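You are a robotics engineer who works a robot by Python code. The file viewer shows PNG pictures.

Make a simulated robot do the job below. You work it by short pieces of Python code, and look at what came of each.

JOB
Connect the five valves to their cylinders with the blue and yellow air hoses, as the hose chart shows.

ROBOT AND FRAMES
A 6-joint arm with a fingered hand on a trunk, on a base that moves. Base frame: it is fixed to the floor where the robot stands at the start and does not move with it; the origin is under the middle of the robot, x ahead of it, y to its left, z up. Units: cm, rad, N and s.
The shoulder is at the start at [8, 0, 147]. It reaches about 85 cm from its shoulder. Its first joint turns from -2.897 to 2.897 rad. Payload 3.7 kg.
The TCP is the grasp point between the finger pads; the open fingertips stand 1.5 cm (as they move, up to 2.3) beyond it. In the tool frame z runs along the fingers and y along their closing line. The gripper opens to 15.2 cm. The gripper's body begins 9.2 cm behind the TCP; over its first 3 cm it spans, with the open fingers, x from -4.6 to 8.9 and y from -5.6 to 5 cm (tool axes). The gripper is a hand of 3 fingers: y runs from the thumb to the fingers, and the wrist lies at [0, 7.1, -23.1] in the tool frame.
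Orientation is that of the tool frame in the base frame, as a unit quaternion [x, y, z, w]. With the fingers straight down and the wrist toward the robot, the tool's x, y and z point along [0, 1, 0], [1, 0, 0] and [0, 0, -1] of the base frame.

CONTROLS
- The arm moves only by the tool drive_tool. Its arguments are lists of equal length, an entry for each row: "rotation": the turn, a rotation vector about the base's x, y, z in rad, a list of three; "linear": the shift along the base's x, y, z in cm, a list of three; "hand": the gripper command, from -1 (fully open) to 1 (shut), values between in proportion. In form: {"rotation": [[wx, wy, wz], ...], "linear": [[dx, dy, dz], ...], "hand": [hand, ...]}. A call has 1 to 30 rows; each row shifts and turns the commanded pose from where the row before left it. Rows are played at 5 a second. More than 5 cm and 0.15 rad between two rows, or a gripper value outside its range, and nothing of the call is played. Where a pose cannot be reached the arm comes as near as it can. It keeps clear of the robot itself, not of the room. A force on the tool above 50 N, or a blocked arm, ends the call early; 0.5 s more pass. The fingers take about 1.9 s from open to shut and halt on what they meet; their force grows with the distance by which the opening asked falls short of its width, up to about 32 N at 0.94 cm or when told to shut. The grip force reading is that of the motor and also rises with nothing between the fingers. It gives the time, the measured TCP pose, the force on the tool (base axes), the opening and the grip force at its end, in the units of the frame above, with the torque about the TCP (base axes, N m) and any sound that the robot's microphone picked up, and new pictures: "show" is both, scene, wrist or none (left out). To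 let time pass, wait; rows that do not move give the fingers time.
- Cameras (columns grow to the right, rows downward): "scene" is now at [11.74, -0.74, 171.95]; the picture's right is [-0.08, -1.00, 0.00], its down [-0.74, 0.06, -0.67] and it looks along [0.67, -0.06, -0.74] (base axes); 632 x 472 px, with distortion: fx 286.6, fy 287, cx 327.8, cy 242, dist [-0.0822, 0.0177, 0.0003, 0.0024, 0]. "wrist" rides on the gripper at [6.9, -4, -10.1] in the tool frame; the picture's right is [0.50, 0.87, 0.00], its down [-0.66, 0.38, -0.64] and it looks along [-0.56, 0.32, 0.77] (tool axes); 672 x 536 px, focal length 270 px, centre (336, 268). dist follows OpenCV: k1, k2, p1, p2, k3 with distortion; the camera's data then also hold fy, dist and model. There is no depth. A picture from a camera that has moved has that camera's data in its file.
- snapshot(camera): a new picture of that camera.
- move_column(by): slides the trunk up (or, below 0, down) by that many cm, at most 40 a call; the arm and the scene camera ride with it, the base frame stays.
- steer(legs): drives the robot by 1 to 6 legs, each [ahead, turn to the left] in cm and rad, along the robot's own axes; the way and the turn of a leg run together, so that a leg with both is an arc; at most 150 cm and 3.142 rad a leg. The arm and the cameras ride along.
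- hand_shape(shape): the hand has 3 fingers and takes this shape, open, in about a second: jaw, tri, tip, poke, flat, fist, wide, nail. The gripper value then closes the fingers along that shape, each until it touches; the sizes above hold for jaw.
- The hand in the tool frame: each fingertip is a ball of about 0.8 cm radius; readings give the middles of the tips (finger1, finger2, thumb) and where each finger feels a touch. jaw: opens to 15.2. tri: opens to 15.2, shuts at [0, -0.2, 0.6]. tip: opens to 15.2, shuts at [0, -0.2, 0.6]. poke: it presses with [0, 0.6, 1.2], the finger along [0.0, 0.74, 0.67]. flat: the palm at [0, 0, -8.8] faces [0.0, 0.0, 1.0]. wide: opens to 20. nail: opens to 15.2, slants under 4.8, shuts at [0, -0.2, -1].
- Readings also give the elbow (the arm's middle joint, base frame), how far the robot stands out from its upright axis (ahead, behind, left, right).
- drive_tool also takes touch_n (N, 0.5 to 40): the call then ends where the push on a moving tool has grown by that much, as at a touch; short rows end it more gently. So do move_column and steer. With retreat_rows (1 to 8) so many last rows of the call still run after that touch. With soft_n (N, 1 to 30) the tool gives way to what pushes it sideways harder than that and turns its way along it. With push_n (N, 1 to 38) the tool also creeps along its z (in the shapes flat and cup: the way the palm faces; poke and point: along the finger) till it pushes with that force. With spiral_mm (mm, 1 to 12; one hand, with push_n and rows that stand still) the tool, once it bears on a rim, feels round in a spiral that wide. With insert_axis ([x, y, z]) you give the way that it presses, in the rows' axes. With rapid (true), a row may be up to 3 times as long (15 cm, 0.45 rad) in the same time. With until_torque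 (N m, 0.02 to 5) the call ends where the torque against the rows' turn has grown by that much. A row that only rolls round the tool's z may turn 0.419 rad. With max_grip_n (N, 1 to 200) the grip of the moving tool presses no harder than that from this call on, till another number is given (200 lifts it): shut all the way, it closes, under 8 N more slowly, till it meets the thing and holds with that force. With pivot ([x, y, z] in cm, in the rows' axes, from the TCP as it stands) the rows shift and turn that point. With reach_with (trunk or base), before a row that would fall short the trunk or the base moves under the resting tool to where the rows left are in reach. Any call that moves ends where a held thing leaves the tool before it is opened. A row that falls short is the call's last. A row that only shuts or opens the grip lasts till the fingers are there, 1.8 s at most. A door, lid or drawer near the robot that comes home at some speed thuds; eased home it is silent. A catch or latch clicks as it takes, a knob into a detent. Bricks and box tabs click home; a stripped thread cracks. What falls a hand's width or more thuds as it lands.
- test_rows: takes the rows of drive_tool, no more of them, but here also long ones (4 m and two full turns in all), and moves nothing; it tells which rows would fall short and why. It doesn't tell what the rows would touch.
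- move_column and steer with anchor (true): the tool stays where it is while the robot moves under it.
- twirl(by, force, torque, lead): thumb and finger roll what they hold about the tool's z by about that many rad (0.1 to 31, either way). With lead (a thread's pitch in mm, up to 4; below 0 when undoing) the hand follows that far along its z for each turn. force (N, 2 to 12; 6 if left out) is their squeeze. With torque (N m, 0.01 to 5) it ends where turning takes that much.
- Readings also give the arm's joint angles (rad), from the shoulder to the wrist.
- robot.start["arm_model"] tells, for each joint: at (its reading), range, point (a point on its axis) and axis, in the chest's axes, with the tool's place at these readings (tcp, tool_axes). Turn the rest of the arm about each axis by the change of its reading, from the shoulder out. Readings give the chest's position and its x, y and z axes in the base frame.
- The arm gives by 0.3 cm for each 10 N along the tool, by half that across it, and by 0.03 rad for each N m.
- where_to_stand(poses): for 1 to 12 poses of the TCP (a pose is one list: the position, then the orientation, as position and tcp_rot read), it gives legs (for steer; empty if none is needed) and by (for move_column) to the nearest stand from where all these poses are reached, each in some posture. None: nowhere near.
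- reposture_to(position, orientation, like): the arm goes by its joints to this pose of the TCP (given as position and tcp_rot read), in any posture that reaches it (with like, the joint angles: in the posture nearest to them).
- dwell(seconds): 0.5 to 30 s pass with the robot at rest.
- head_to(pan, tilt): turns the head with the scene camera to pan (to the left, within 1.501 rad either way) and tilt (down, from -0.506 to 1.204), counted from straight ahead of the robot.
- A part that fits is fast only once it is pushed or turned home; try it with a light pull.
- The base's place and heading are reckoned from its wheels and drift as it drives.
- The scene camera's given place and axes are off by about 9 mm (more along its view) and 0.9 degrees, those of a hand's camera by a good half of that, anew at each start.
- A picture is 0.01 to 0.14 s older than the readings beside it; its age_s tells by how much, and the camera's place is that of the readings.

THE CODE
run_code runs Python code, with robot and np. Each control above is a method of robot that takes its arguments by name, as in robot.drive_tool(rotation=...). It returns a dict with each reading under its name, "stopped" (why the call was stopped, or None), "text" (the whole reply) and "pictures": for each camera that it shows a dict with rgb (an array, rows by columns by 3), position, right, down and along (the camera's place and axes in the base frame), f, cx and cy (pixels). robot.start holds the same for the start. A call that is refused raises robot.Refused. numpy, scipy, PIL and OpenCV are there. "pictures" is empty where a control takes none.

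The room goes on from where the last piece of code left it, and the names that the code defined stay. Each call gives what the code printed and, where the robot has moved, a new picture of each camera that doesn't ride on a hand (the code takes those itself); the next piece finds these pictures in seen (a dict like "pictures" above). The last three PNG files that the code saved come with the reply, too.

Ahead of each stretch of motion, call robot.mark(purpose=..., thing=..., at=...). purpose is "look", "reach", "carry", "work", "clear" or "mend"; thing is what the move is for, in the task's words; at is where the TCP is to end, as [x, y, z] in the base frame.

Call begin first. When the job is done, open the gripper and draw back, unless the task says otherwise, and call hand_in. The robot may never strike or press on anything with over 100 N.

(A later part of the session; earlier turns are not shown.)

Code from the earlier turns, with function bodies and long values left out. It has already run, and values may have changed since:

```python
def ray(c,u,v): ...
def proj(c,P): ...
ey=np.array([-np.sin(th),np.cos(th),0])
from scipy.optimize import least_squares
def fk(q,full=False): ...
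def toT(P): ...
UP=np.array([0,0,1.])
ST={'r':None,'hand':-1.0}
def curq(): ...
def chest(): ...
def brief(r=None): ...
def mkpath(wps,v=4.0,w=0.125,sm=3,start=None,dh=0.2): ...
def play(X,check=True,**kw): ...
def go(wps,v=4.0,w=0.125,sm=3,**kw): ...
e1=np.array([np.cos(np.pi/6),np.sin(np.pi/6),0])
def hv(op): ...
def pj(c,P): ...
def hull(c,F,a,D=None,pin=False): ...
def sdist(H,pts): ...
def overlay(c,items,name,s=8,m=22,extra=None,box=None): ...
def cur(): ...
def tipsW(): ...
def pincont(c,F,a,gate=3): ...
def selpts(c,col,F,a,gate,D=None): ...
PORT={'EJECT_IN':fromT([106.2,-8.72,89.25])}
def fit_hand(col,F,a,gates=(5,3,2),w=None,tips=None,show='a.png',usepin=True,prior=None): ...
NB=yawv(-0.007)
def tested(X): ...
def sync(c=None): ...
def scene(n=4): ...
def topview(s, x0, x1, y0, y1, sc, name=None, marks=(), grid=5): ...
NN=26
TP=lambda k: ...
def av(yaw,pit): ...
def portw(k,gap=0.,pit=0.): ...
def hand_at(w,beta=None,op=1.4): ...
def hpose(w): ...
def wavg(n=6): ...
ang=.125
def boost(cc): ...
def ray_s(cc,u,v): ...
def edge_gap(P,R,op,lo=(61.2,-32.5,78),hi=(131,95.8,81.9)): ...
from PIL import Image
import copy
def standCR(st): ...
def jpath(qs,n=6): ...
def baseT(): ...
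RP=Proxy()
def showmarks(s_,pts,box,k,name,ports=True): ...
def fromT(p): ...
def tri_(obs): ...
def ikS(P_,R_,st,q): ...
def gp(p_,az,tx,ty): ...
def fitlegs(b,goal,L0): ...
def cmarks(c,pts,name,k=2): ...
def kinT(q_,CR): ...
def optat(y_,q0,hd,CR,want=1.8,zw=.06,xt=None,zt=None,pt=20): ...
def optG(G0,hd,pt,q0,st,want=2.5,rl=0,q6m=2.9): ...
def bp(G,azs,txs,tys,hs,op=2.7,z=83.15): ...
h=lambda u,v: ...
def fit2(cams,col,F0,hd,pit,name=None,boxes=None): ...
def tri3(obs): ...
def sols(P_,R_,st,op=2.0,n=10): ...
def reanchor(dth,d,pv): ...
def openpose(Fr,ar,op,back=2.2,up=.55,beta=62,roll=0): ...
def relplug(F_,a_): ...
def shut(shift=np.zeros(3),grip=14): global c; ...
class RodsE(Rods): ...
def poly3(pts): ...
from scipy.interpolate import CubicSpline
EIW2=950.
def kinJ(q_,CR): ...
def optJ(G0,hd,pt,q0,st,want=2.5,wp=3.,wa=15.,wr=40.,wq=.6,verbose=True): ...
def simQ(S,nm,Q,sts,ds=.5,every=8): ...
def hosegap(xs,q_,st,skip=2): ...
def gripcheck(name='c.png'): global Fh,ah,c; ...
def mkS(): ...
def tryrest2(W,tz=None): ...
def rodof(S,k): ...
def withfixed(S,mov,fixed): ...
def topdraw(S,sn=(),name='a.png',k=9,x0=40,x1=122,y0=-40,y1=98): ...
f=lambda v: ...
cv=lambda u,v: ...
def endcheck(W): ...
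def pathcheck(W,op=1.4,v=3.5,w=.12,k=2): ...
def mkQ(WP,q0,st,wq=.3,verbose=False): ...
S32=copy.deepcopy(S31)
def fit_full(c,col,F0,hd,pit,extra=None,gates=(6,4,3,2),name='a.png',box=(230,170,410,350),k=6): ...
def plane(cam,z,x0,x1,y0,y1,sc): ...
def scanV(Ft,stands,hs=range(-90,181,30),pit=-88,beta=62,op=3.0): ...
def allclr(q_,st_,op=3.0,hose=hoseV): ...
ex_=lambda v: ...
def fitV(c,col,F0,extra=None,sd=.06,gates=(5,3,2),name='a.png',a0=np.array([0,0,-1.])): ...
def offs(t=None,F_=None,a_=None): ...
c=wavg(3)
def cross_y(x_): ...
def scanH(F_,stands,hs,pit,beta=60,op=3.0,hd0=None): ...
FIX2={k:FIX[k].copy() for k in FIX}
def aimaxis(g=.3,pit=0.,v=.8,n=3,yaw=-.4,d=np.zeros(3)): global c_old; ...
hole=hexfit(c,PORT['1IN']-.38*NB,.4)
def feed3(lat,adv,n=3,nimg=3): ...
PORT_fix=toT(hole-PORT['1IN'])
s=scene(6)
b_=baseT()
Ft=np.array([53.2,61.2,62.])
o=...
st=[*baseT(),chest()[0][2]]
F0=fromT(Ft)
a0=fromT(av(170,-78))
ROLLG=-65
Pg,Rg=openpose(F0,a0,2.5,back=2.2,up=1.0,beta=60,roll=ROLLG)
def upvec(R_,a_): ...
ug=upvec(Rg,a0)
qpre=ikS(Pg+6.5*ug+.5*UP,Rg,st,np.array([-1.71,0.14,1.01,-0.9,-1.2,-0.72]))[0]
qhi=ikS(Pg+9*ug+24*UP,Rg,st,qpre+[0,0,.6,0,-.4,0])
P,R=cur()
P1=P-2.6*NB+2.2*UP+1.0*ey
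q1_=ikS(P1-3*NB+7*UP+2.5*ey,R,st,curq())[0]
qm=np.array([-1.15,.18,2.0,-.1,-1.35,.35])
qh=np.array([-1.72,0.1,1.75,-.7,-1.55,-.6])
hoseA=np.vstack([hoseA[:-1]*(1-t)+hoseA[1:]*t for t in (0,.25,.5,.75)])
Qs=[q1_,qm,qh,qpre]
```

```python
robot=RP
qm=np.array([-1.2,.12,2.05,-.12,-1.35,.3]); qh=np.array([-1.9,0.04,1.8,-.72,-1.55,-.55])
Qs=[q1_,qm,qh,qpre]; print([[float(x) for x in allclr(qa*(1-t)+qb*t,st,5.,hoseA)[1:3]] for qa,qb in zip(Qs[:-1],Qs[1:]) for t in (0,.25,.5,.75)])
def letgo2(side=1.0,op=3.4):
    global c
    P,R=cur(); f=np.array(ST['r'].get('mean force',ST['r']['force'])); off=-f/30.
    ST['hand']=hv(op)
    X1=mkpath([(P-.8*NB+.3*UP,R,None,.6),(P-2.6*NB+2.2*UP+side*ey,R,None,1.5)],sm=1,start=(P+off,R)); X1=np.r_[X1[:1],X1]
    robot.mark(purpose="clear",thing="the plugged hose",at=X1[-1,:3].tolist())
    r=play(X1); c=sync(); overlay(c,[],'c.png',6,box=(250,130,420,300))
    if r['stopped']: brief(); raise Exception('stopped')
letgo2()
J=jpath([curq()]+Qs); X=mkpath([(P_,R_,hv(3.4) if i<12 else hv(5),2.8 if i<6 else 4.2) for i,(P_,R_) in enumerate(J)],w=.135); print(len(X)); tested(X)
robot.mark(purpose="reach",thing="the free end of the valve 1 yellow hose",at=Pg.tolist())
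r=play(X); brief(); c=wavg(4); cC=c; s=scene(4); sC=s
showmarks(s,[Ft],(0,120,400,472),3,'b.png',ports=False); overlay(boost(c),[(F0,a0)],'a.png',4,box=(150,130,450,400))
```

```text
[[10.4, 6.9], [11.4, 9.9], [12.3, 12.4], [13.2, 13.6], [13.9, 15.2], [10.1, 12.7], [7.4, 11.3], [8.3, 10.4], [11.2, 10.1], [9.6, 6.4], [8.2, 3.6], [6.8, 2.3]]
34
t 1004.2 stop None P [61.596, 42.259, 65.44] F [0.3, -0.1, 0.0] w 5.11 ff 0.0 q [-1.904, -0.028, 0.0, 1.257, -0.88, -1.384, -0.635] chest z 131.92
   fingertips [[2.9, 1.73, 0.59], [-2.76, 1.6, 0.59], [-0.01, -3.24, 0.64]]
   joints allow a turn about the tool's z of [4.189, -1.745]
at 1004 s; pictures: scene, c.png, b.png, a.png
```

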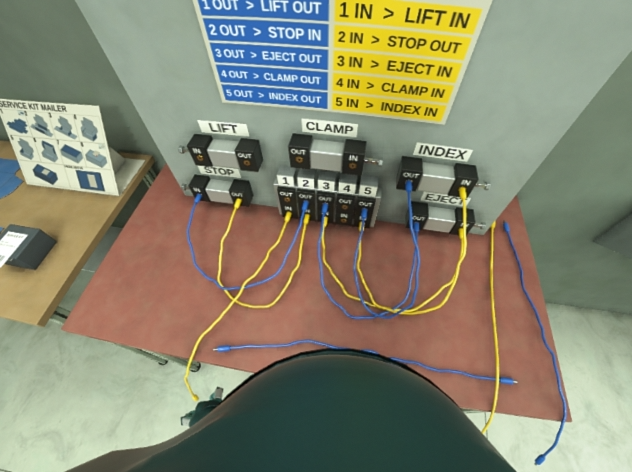

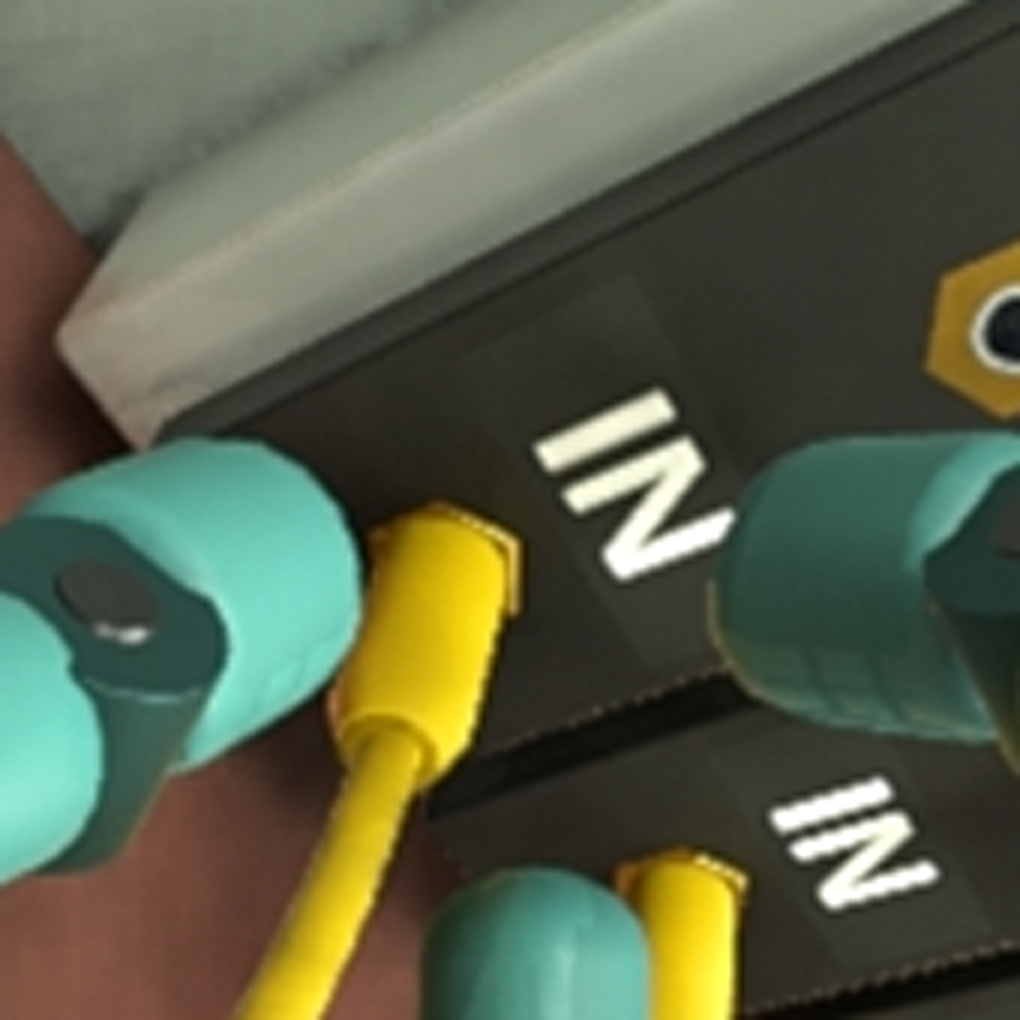

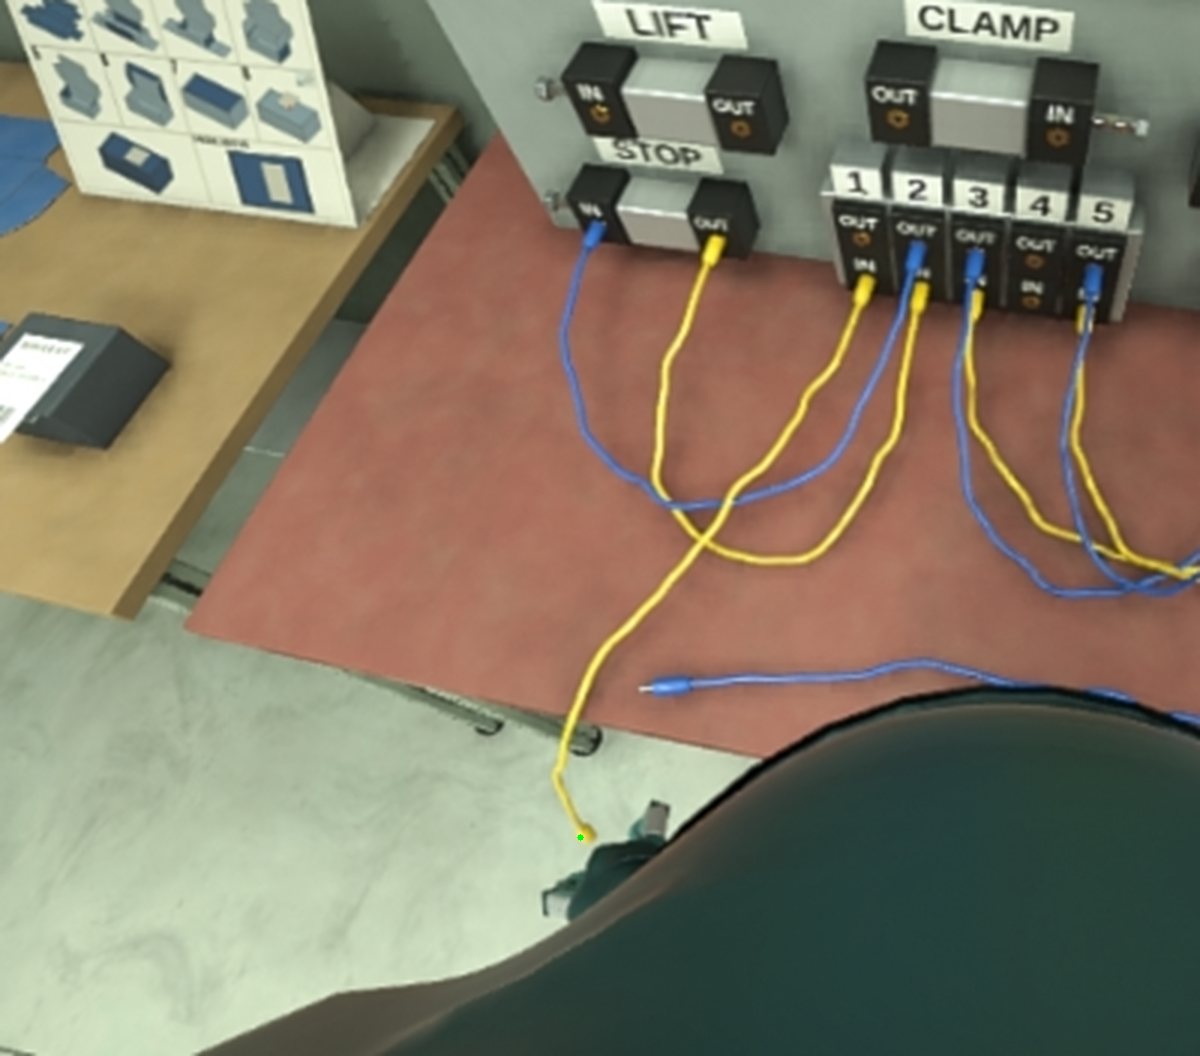

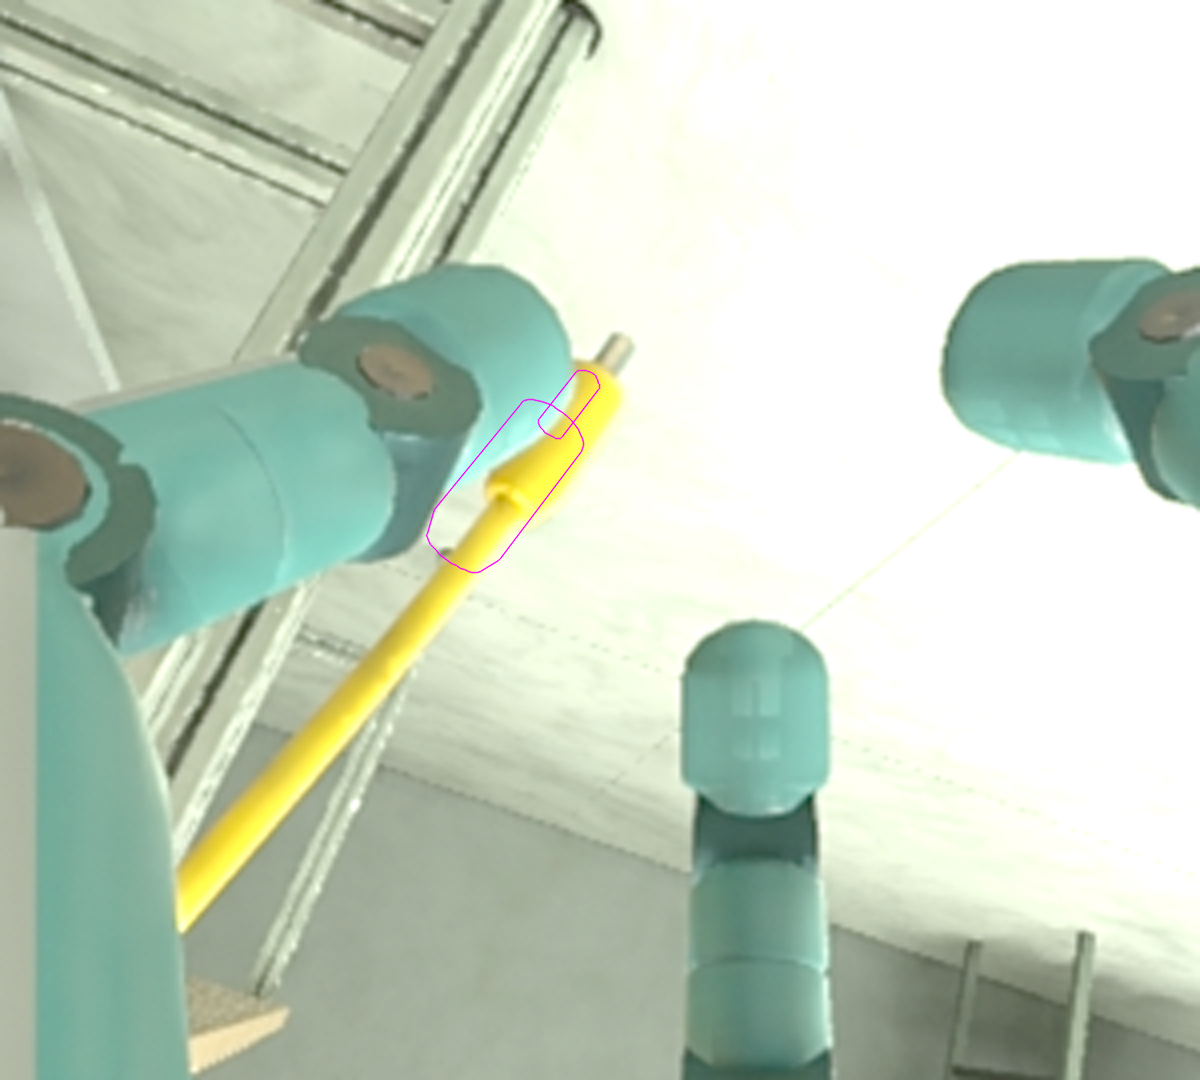

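```python
robot=RP
def fitA(c,col,F0,a0,extra=None,sd=.3,gates=(8,5,3,2),name='a.png',box=(230,170,410,350),k=6):
    "plug fit about any start direction (T frame)"
    a0=np.array(a0,float); a0/=np.linalg.norm(a0); b1=np.cross(a0,[0,1,0.] if abs(a0[1])<.8 else [1.,0,0]); b1/=np.linalg.norm(b1); b2=np.cross(a0,b1)
    un=lambda v:(fromT(v[:3]),fromT((a0+v[3]*b1+v[4]*b2)/np.linalg.norm(a0+v[3]*b1+v[4]*b2))); v=np.r_[F0,0,0]
    for g in gates:
        q=selpts(c,col,*un(v),g); qp=pincont(c,*un(v),min(g,3))
        def rs(v):
            o=[v[3:]/sd]
            if len(q): o.append(sdist(hull(c,*un(v))[1],q)*.5)
            if len(qp): o.append(sdist(hull(c,*un(v),pin=True)[1],qp)*.5)
            if extra: o.append(extra(*un(v)))
            return np.concatenate(o)
        v=least_squares(rs,v,loss='soft_l1',f_scale=.6).x
    F_,a_=un(v); print(v[:3].round(2),toT(a_).round(2),ang(toT(a_)).round(0),len(q),len(qp))
    if name: overlay(boost(c),[(F_,a_,np.vstack([x for x in (q,qp) if len(x)]+[np.zeros((0,2))]))],name,k,box=box)
    return F_,a_
def twoview(s,c,tip_s,back_s,tip_c,back_c):
    d1=ray_s(s,*tip_s); d2=ray(c,*tip_c); o1=np.array(s['position']); o2=np.array(c['position']); t=np.linalg.lstsq(np.c_[d1,-d2],o2-o1,rcond=None)[0]
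    a_=np.cross(np.cross(d1,ray_s(s,*back_s)),np.cross(d2,ray(c,*back_c))); a_/=np.linalg.norm(a_); a_*=-np.sign(a_[2])
    print(toT(o2+t[1]*d2).round(2),np.linalg.norm(o1+t[0]*d1-o2-t[1]*d2).round(2),toT(a_).round(2),ang(toT(a_)).round(0)); return toT(o2+t[1]*d2),toT(a_)
Image.fromarray(s['rgb']).crop((175,370,225,420)).resize((800,800),Image.BICUBIC).save('b.png')
mid,a1=twoview(s,c,(194.5,397.4),(189.6,390),(150+555/4-.5,130+435/4-.5),(150+450/4-.5,130+580/4-.5))
F1,a1=fitA(c,'Y',mid+1.4*a1,a1,extra=lambda F_,a_:(proj(s,F_-1.4*a_)[0]-[194.5,397.4])*3,sd=.05,gates=(4,3,2))
```

```text
[53.06 60.66 62.39] 0.49 [-0.15  0.21 -0.97] [126. -75.]
[52.82 60.64 61.28] [-0.15  0.2  -0.97] [126. -76.] 61 19
at 1004 s; pictures: b.png, a.png
```

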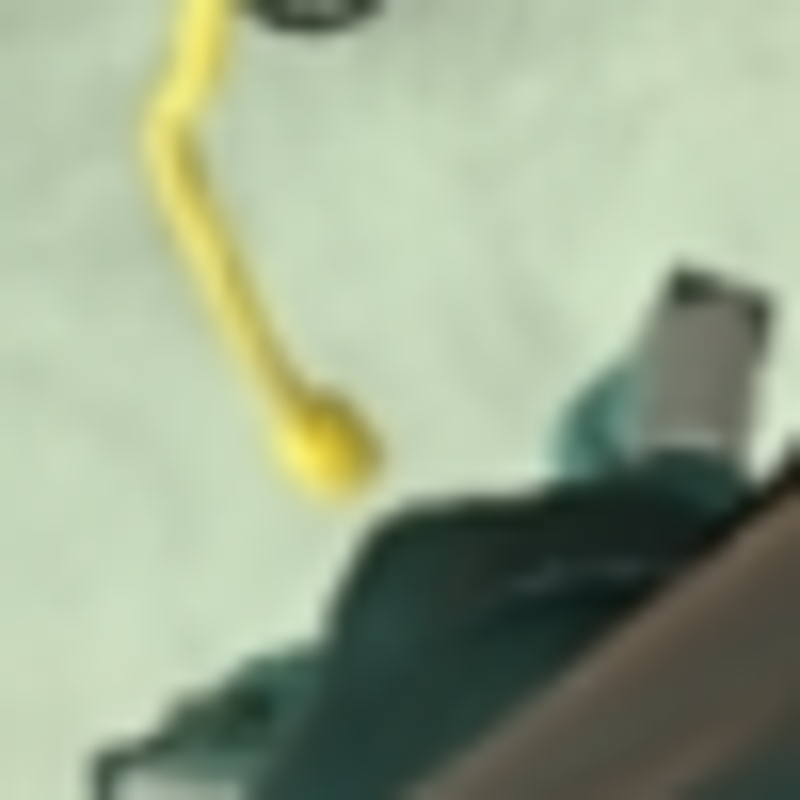

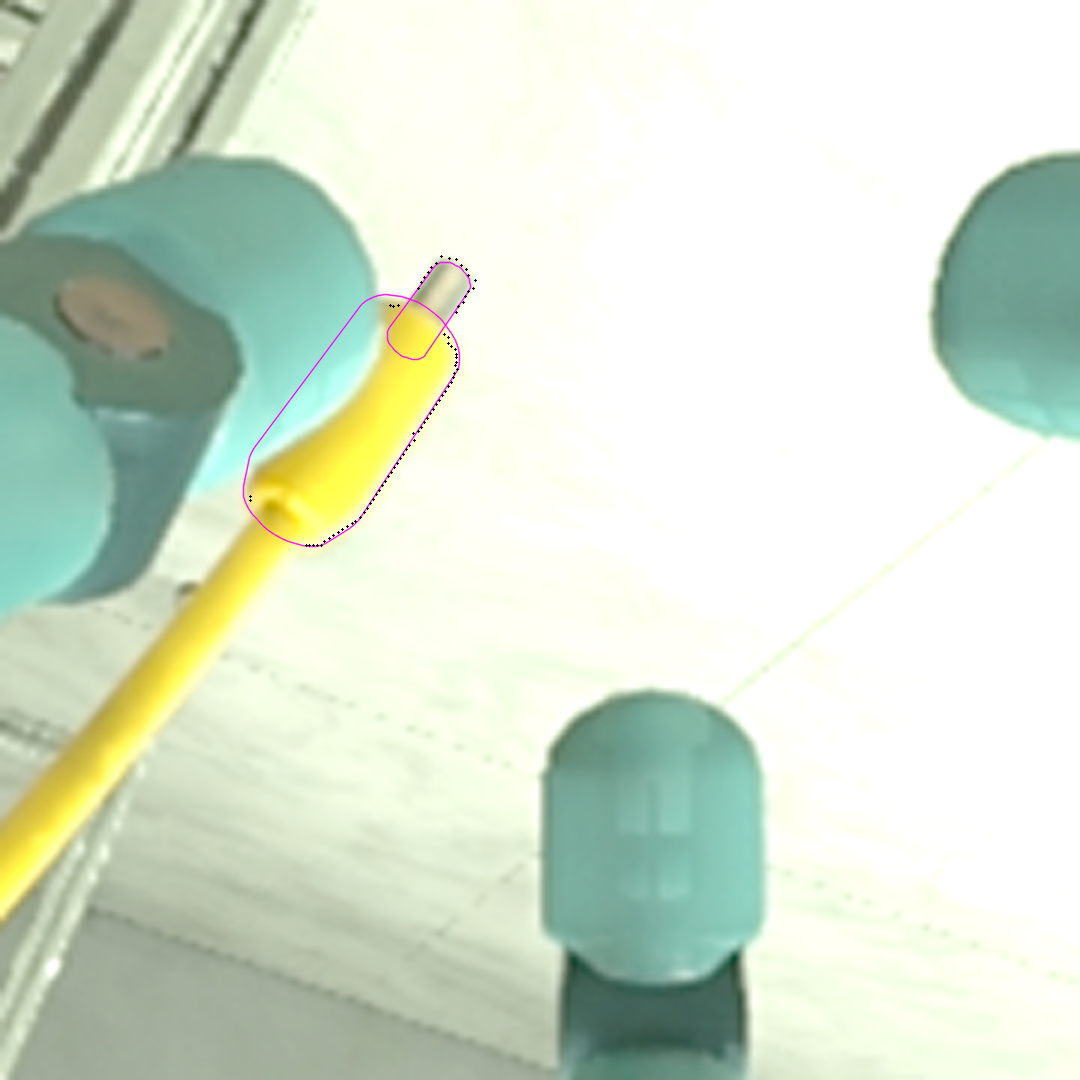

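```python
robot=RP
def gpose(F_,a_,u_,op,back=2.2,up=1.0,beta=60):
    R0=openpose(F_,a_,op,back,up,beta,0)[1]; u0=upvec(R0,a_); u_=u_-a_*(a_@u_); ro=np.degrees(np.arctan2(np.cross(u0,u_)@a_,u0@u_))
    return openpose(F_,a_,op,back,up,beta,ro)
Pg,Rg=gpose(F1,a1,ug,3.0,back=2.25,up=1.15); ug=upvec(Rg,a1); print(toT(ug),sols(Pg,Rg,st),edge_gap(Pg,Rg,3.))
r=go([(Pg+4.2*ug,Rg,hv(3.0)),(Pg+3.2*ug,Rg,hv(3.0),.8),(Pg+.6*ug,Rg,hv(3.0),1.0)],v=1.2,sm=2); brief(); c=wavg(4); cD=c
tipC=pj(cC,F1+1.3*a1)[0]
F2,a2=fitA(c,'Y',toT(F1),toT(a1),extra=lambda F_,a_:np.r_[(pj(cC,F_+1.3*a_)[0]-tipC)*1.5,(proj(sC,F_-1.4*a_)[0]-[194.5,397.4])*3],sd=.05); relplug(F2,a2)
F2b,a2b=fitA(c,'Y',toT(F1),toT(a1),sd=.05,name=None); relplug(F2b,a2b)
```

```text
[-0.6  -0.8  -0.07] [([-1.82, 0.11, 0.89, -1.08, -1.19, -0.33], 9.2)] (np.float64(6.82), 27)
t 1006.2 stop None P [64.867, 46.254, 63.47] F [-0.1, -0.0, 0.0] w 2.9 ff 0.0 q [-1.843, 0.12, 0.0, 0.88, -1.072, -1.203, -0.318] chest z 131.92
   fingertips [[2.03, 1.17, 0.61], [-2.03, 1.14, 0.69], [-0.06, -2.29, 0.61]]
   joints allow a turn about the tool's z of [4.014, -1.745]
[52.78 61.63 60.78] [-0.15  0.06 -0.99] [157. -81.] 152 34
left -0.64 up -0.28 back 2.8 beta 53.7 skew 4.5
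[52.77 61.75 60.72] [-0.15  0.04 -0.99] [164. -81.] 153 33
left -0.75 up -0.41 back 2.86 beta 52.7 skew 5.0
at 1006 s; pictures: scene, a.png
```

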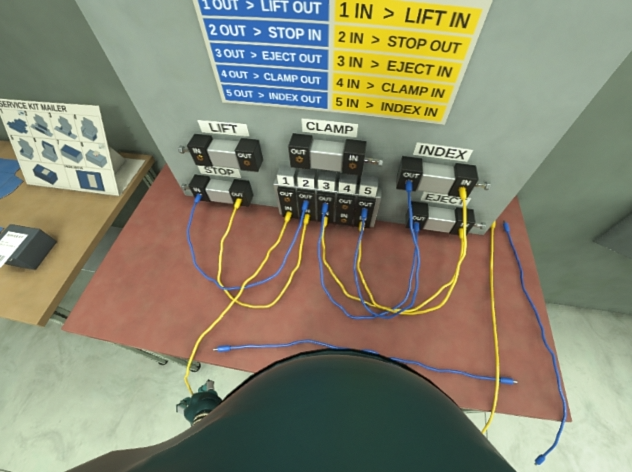

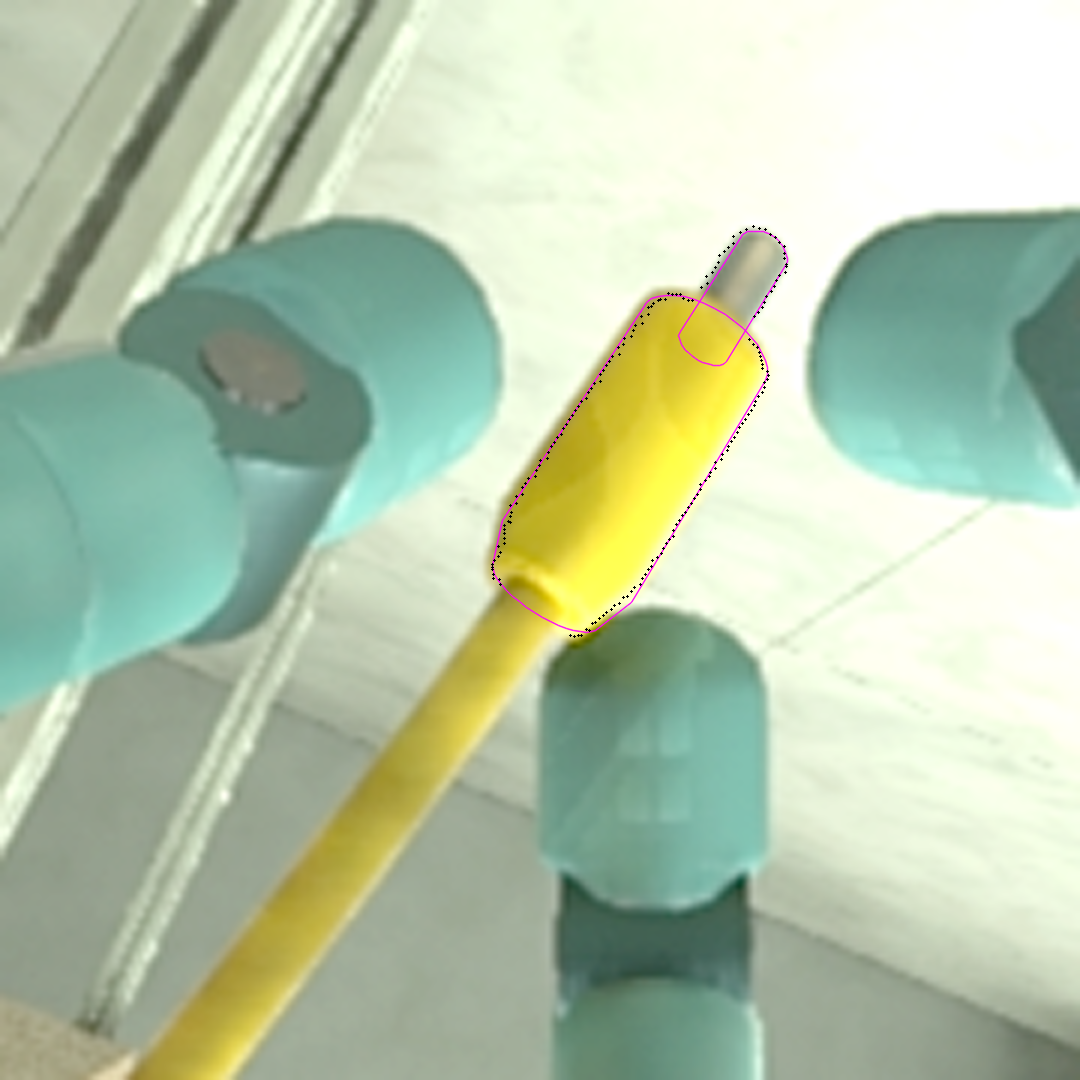

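```python
robot=RP
u6=lambda u,v_:(230+u/6-.5,170+v_/6-.5)
tp,e_=tri_([(cC,u6(449,281)),(cD,u6(757,256))]); rr,e2=tri_([(cC,u6(283,508)),(cD,u6(535,590))]); print(tp,e_,rr,e2,np.linalg.norm(tp-rr))
a3=fromT((tp-rr)/np.linalg.norm(tp-rr)); F3=fromT(tp)-1.3*a3; print(toT(F3),toT(a3)); relplug(F3,a3)
s=scene(4); Image.fromarray(np.hstack([np.array(Image.fromarray(x['rgb']).crop((175,360,225,420)).resize((600,720),Image.BICUBIC)) for x in (sC,s)])).save('b.png')
print(proj(s,tipsW()),toT(tipsW()))
Image.fromarray(c['rgb']).crop((280,200,380,300)).resize((1000,1000),Image.BICUBIC).save('a.png')
```

```text
[52.68 61.24 59.91] [np.float64(0.02), np.float64(0.02)] [53.34 60.58 63.84] [np.float64(0.02), np.float64(0.02)] 4.039319249576599
[52.89 61.03 61.17] [-0.16  0.16 -0.97]
left -0.08 up 0.3 back 2.36 beta 57.9 skew 0.3
[[199.32 406.76]
 [186.14 402.  ]
 [198.55 392.21]] [[51.45 58.7  61.55]
 [51.97 61.98 63.89]
 [55.08 59.69 63.03]]
at 1006 s; pictures: b.png, a.png
```

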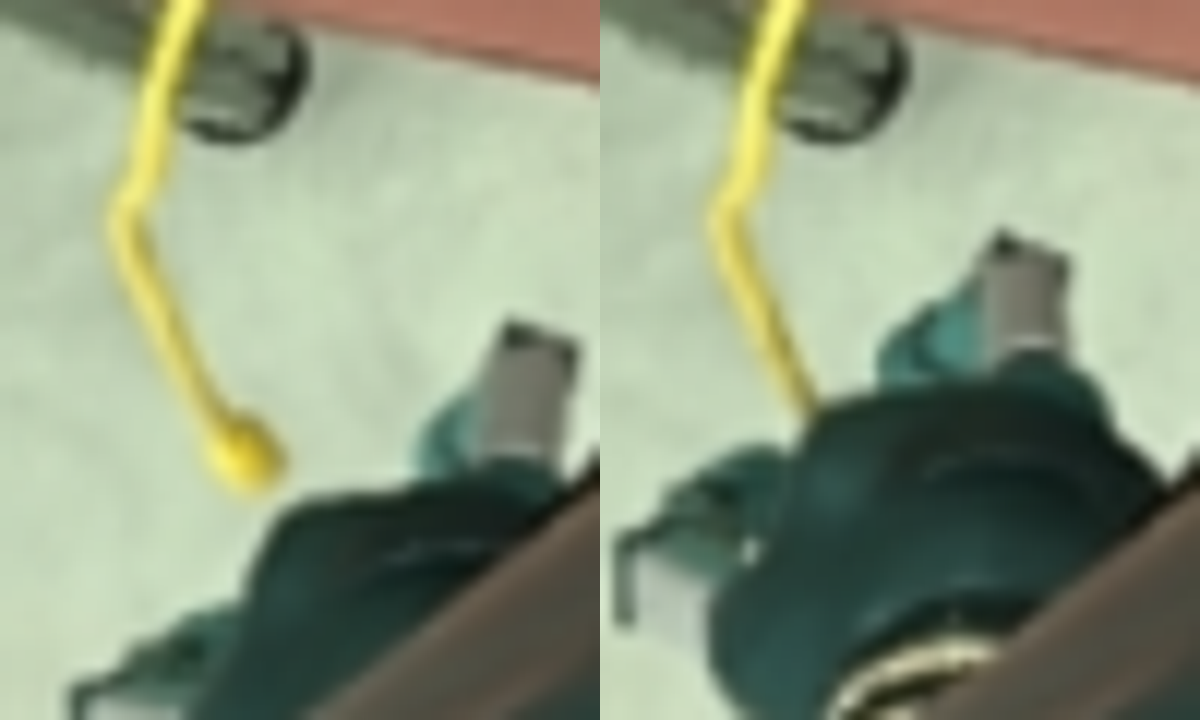

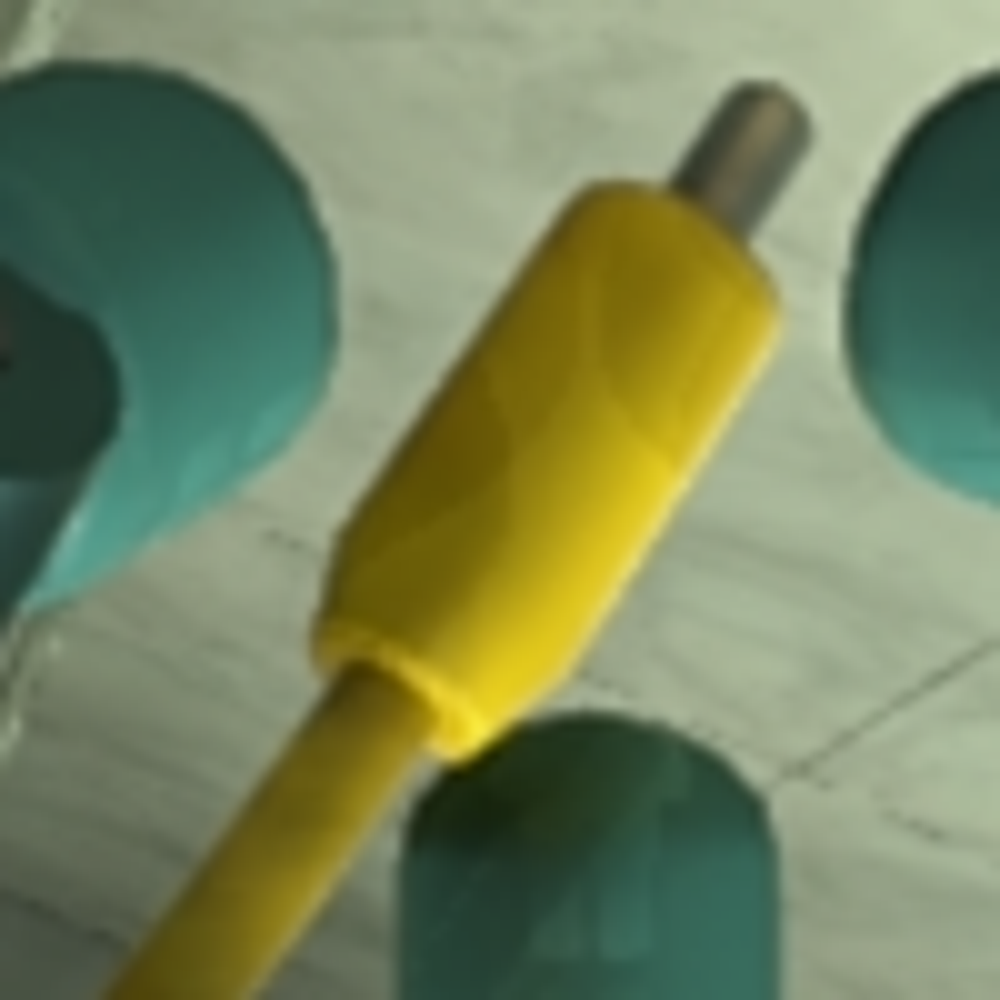

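```python
robot=RP
dr=F3-np.array(c['position']); dr/=np.linalg.norm(dr); F4=F3+.35*dr; a4=(a3*2+a2)/np.linalg.norm(a3*2+a2)
Pg,Rg=gpose(F4,a4,ug,3.0,back=2.3,up=1.2,beta=60); print(toT(Pg-cur()[0]))
r=go([(Pg,Rg,hv(3.0))],v=.6,sm=1); brief(); c=wavg(4); cE=c; relplug(F4,a4)
overlay(boost(c),[(F4,a4)],'a.png',6,box=(230,170,410,350))
```

```text
[ 0.43  1.21 -0.12]
t 1007.1 stop None P [65.663, 47.118, 63.15] F [0.0, -0.1, 0.2] w 2.91 ff 0.0 q [-1.794, 0.168, 0.0, 0.848, -1.04, -1.176, -0.428] chest z 131.92
   fingertips [[2.03, 1.17, 0.61], [-2.03, 1.14, 0.69], [-0.06, -2.29, 0.61]]
   joints allow a turn about the tool's z of [4.014, -1.745]
left -0.06 up 1.18 back 2.24 beta 60.1 skew 0.0
at 1007 s; pictures: scene, a.png
```

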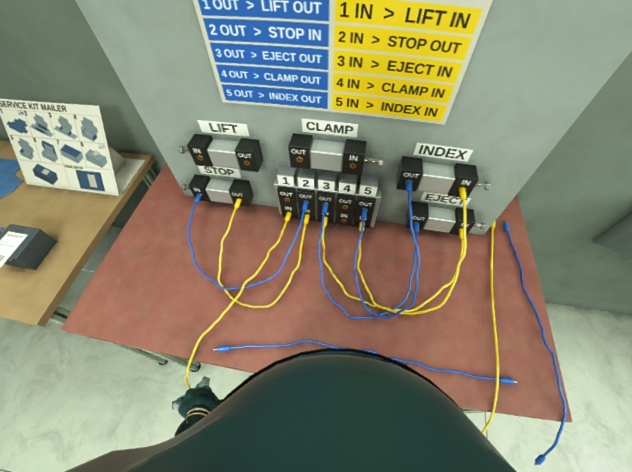

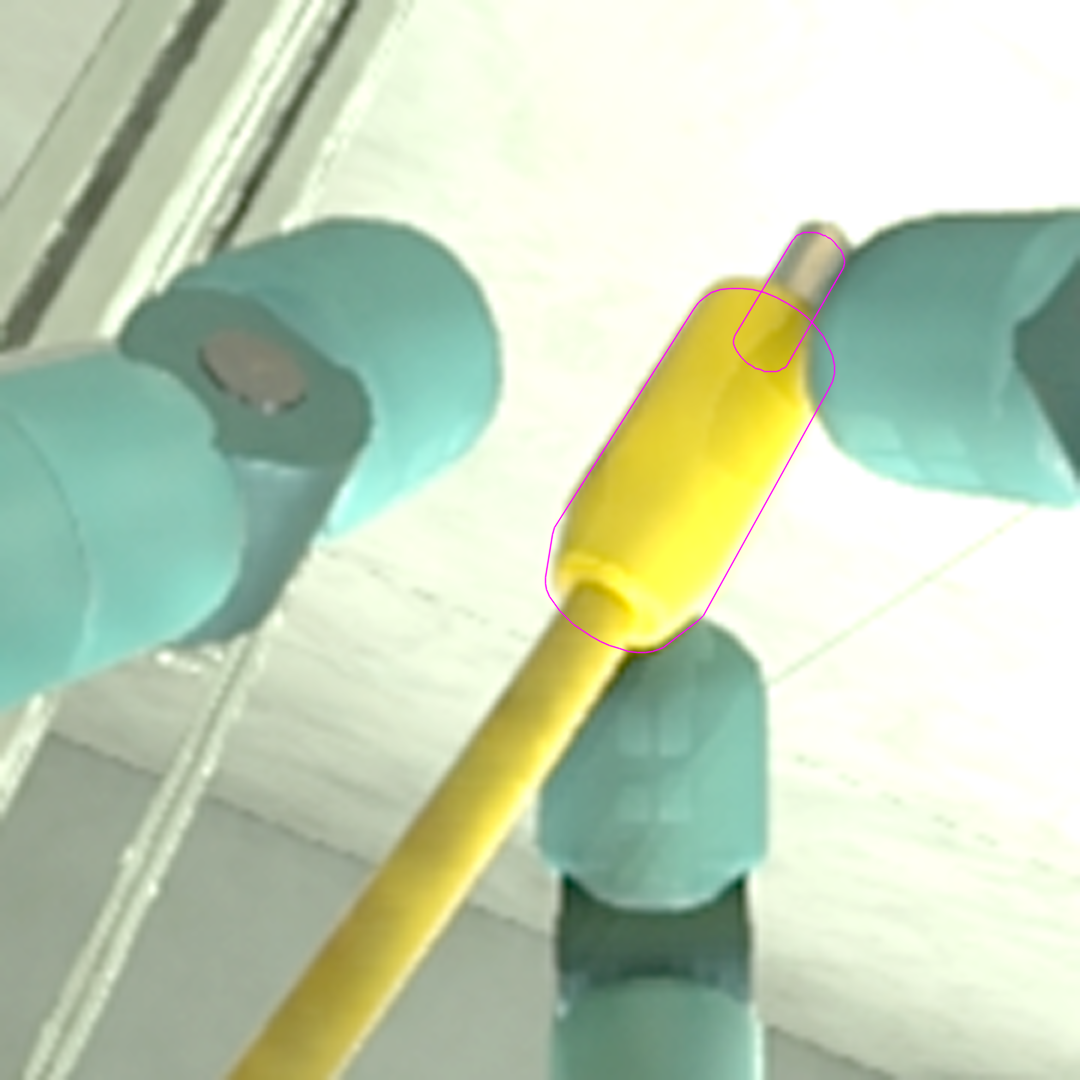

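```python
robot=RP
l_,u_,G=relplug(F4,a4); COL='Y'
shut(-.1*l_+.05*a4); print(offs())
```

```text
left -0.06 up 1.18 back 2.24 beta 60.1 skew 0.0
t 1008.8 stop None P [65.462, 47.377, 63.01] F [0.3, 0.1, 0.1] w 1.03 ff 10.3 q [-1.798, 0.176, 0.0, 0.831, -1.044, -1.175, -0.417] chest z 131.92
   mean force [0.12, -0.07, 0.08]
   fingertips [[1.14, 0.61, 0.58], [-1.01, 0.54, 0.61], [-0.07, -1.45, 0.55]]
   touch [[0.65, 0.27, 0.81], [-0.54, 0.3, 0.48], [0.1, -0.94, 0.51]]
   joints allow a turn about the tool's z of [4.014, -1.745]
inhand F [0.38 0.19 1.99] a [0.17 0.2  0.96] beta 75.5 lat -4.9 d [1.2  1.3  1.32] back [1.15 1.51 1.8 ] n 66 10 rms 0.38
d23 2.2 offset(touch) 0.36 offset(fit) 0.73 top 1.29 True
world [53.07 61.71 61.13] [ 99.55 -66.92]
back [1.15 1.51 1.8 ] beta 75.5 skew -4.9
[0.73 0.51 0.66]
at 1009 s; pictures: scene, a.png
```

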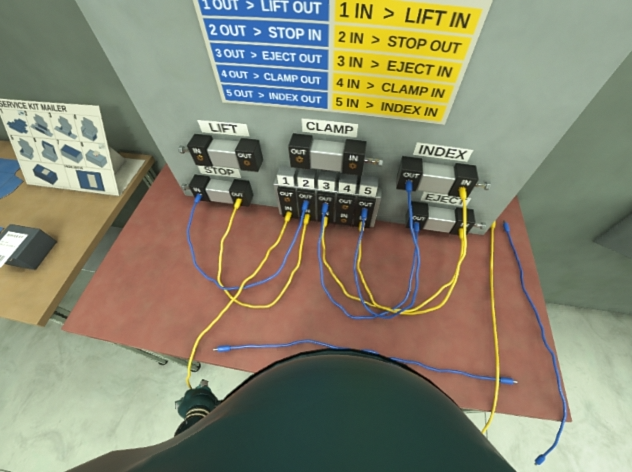

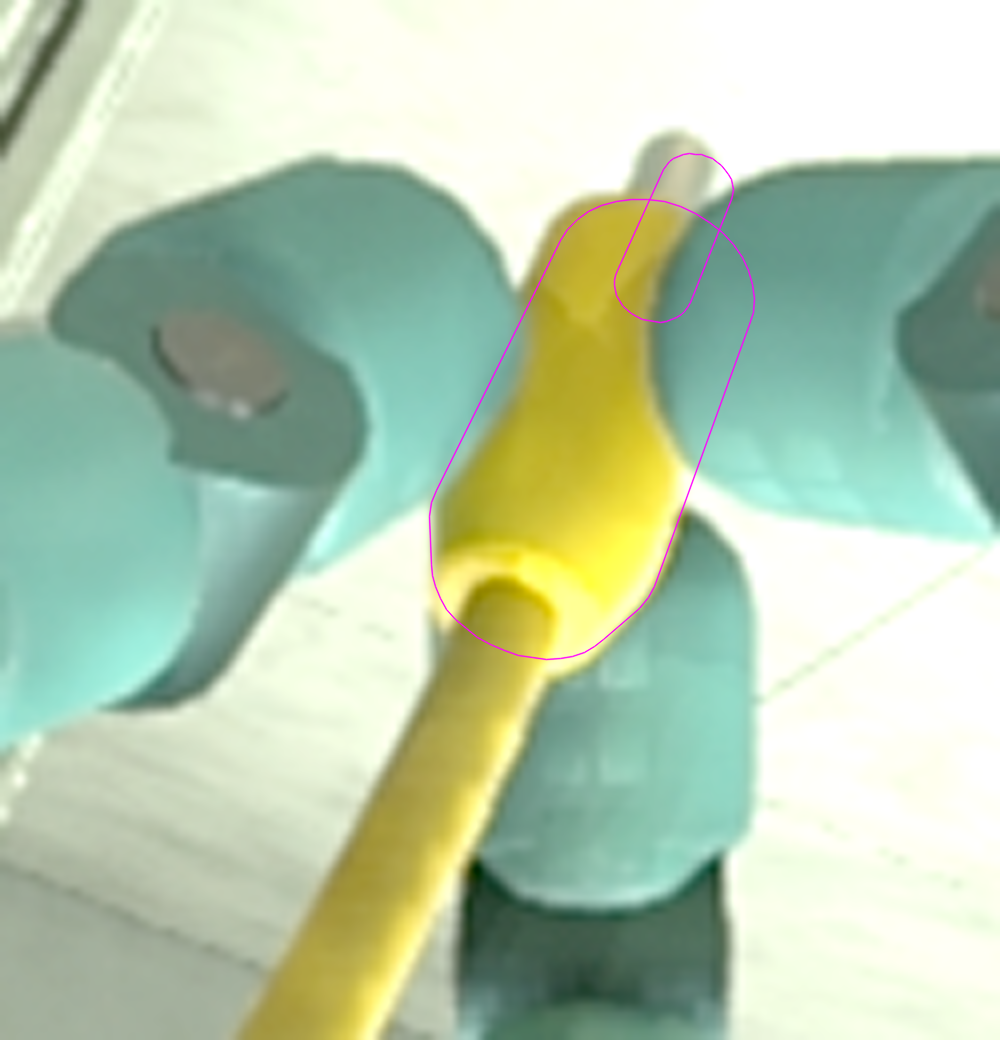

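```python
robot=RP
c=wavg(4); Fh,ah=fit_hand(COL,np.array([.3,.02,2.05]),np.array([.16,.12,.98]),show='b.png',gates=(5,3,2),prior=.25); print(offs())
P,R=cur(); F_=toT(P+R@Fh); a_=toT(R@ah); T1=TP('1IN')
pts=np.array([T1,T1-[3,0,0],(97,42.5,85.6),(89,44.5,85),(82,48.5,84.3),(77,50,83.8),(70,53.5,84.3),(65,56,83.7),(61.3,57,82.2),(57.5,58.2,78),(55,59,71),F_-3*a_,F_],float)
s_=np.r_[0,np.cumsum(np.linalg.norm(np.diff(pts,axis=0),axis=1))]; print(s_[-1]); ya=CubicSpline(s_,pts)(np.linspace(0,s_[-1],NN))
S35=RodsE({'Ya':ya,'B4':rodof(S32,'B4'),**FIX2},fixed=('Y3','B3'),eiw=EIW2); S35.clamp('YaR',F_,a_); S35.clamp('YaL',T1,np.array([1.,0,0]))
for i in range(15): S35.step()
st=[*baseT(),chest()[0][2]]; print(kinJ(curq(),standCR(st)))
def showQ(Q,st):
    for q_ in Q: G,a_,ro=kinJ(q_,standCR(st)); print(np.round(q_,2),G.round(0),ang(a_).round(0),round(ro),[float(x) for x in allclr(q_,st,1.3)[:2]])
Qe=ikS(*hpose(portw('LIFT_IN',4.0,1)+[0,.5,.3,0,0]),st,np.array([-0.85,0.6,1.45,-0.14,-0.98,1.48]))[0]
QD=[curq(),np.array([-1.78,.1,1.55,-.7,-1.45,-.35]),np.array([-1.5,.2,1.95,-.1,-1.45,.25])]
QD+=mkQ([((72,74,106),70,-15),((87,69,107),28,-2)],QD[-1],st,wq=.3)[1:]+[Qe]; showQ(QD,st)
S36=copy.deepcopy(S35); snD=simQ(S36,'YaR',QD,[st]*len(QD)); print([hosegap(x_[::-1],q_,st) for x_,q_ in zip(snD,QD[1:])]); print(S36.pose('B4L')[0].round(1))
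print([[float(x) for x in allclr(qa*(1-t)+qb*t,st,1.3)[:2]] for qa,qb in zip(QD[:3],QD[1:4]) for t in (.33,.67)])
topdraw(S36,snD); print(S36.rod('Ya')[::2].round(0).tolist())
```

```text
inhand F [0.35 0.13 2.11] a [0.21 0.15 0.97] beta 75.2 lat -1.4 d [1.28 1.21 1.33] back [1.24 1.67 1.83] n 66 16 rms 0.6
[0.64 0.6  0.67]
72.45331046122277
(array([52.88, 61.43, 62.99]), array([-0.02,  0.35, -0.94]), np.float64(-140.20687765997462))
[-1.8   0.18  0.83 -1.04 -1.18 -0.42] [53. 61. 63.] [ 93. -69.] -140 [9.2, 5.0]
[-1.78  0.1   1.55 -0.7  -1.45 -0.35] [50. 69. 80.] [103. -42.] -105 [13.9, 7.0]
[-1.5   0.2   1.95 -0.1  -1.45  0.25] [ 56.  77. 100.] [86. -0.] -55 [14.5, 14.2]
[-1.    0.48  1.96  0.59 -1.88  0.78] [ 72.  74. 106.] [ 68. -13.] -12 [17.2, 22.1]
[-0.94  0.4   1.92  0.2  -1.36  1.13] [ 87.  69. 107.] [28. -2.] -3 [15.7, 22.8]
[-0.87  0.54  1.53 -0.2  -1.03  1.53] [ 99.  64. 105.] [-0.  1.] 0 [18.1, 20.5]
1 [50. 69. 80.] [103. -42.] load [ 35. -11. -14. 116.  77.] tail [106.4  42.   86. ] [0. 0.]
2 [ 56.  77. 100.] [86. -0.] load [ 23. -19. -45. 206. 131.] tail [106.4  42.   86. ] [0. 0.]
3 [ 72.  74. 106.] [ 68. -13.] load [-12. -16. -43. 243. 120.] tail [106.4  42.   86. ] [0. 0.]
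4 [ 87.  69. 107.] [28. -2.] load [  9.   6. -34. 239. -49.] tail [106.4  42.   86. ] [0. 0.]
5 [ 99.  64. 105.] [-0.  1.] load [ -4.   6. -35. 201. -51.] tail [106.4  42.   86. ] [0. 0.]
[(np.float64(-1.5), 25, np.float64(8.9)), (np.float64(1.1), 20, np.float64(10.7)), (np.float64(1.2), 20, np.float64(11.1)), (np.float64(1.2), 20, np.float64(10.6)), (np.float64(1.3), 20, np.float64(10.3))]
[66.4 50.5 82.5]
[[9.8, 4.9], [11.3, 5.5], [14.4, 7.3], [14.5, 9.6], [14.7, 15.3], [15.5, 18.4]]
[[106.0, 42.0, 86.0], [101.0, 42.0, 86.0], [95.0, 43.0, 85.0], [90.0, 44.0, 84.0], [85.0, 46.0, 83.0], [81.0, 51.0, 83.0], [79.0, 56.0, 83.0], [81.0, 61.0, 85.0], [84.0, 65.0, 88.0], [87.0, 66.0, 93.0], [90.0, 65.0, 98.0], [93.0, 65.0, 102.0], [98.0, 64.0, 105.0]]
at 1009 s; pictures: b.png, a.png
```

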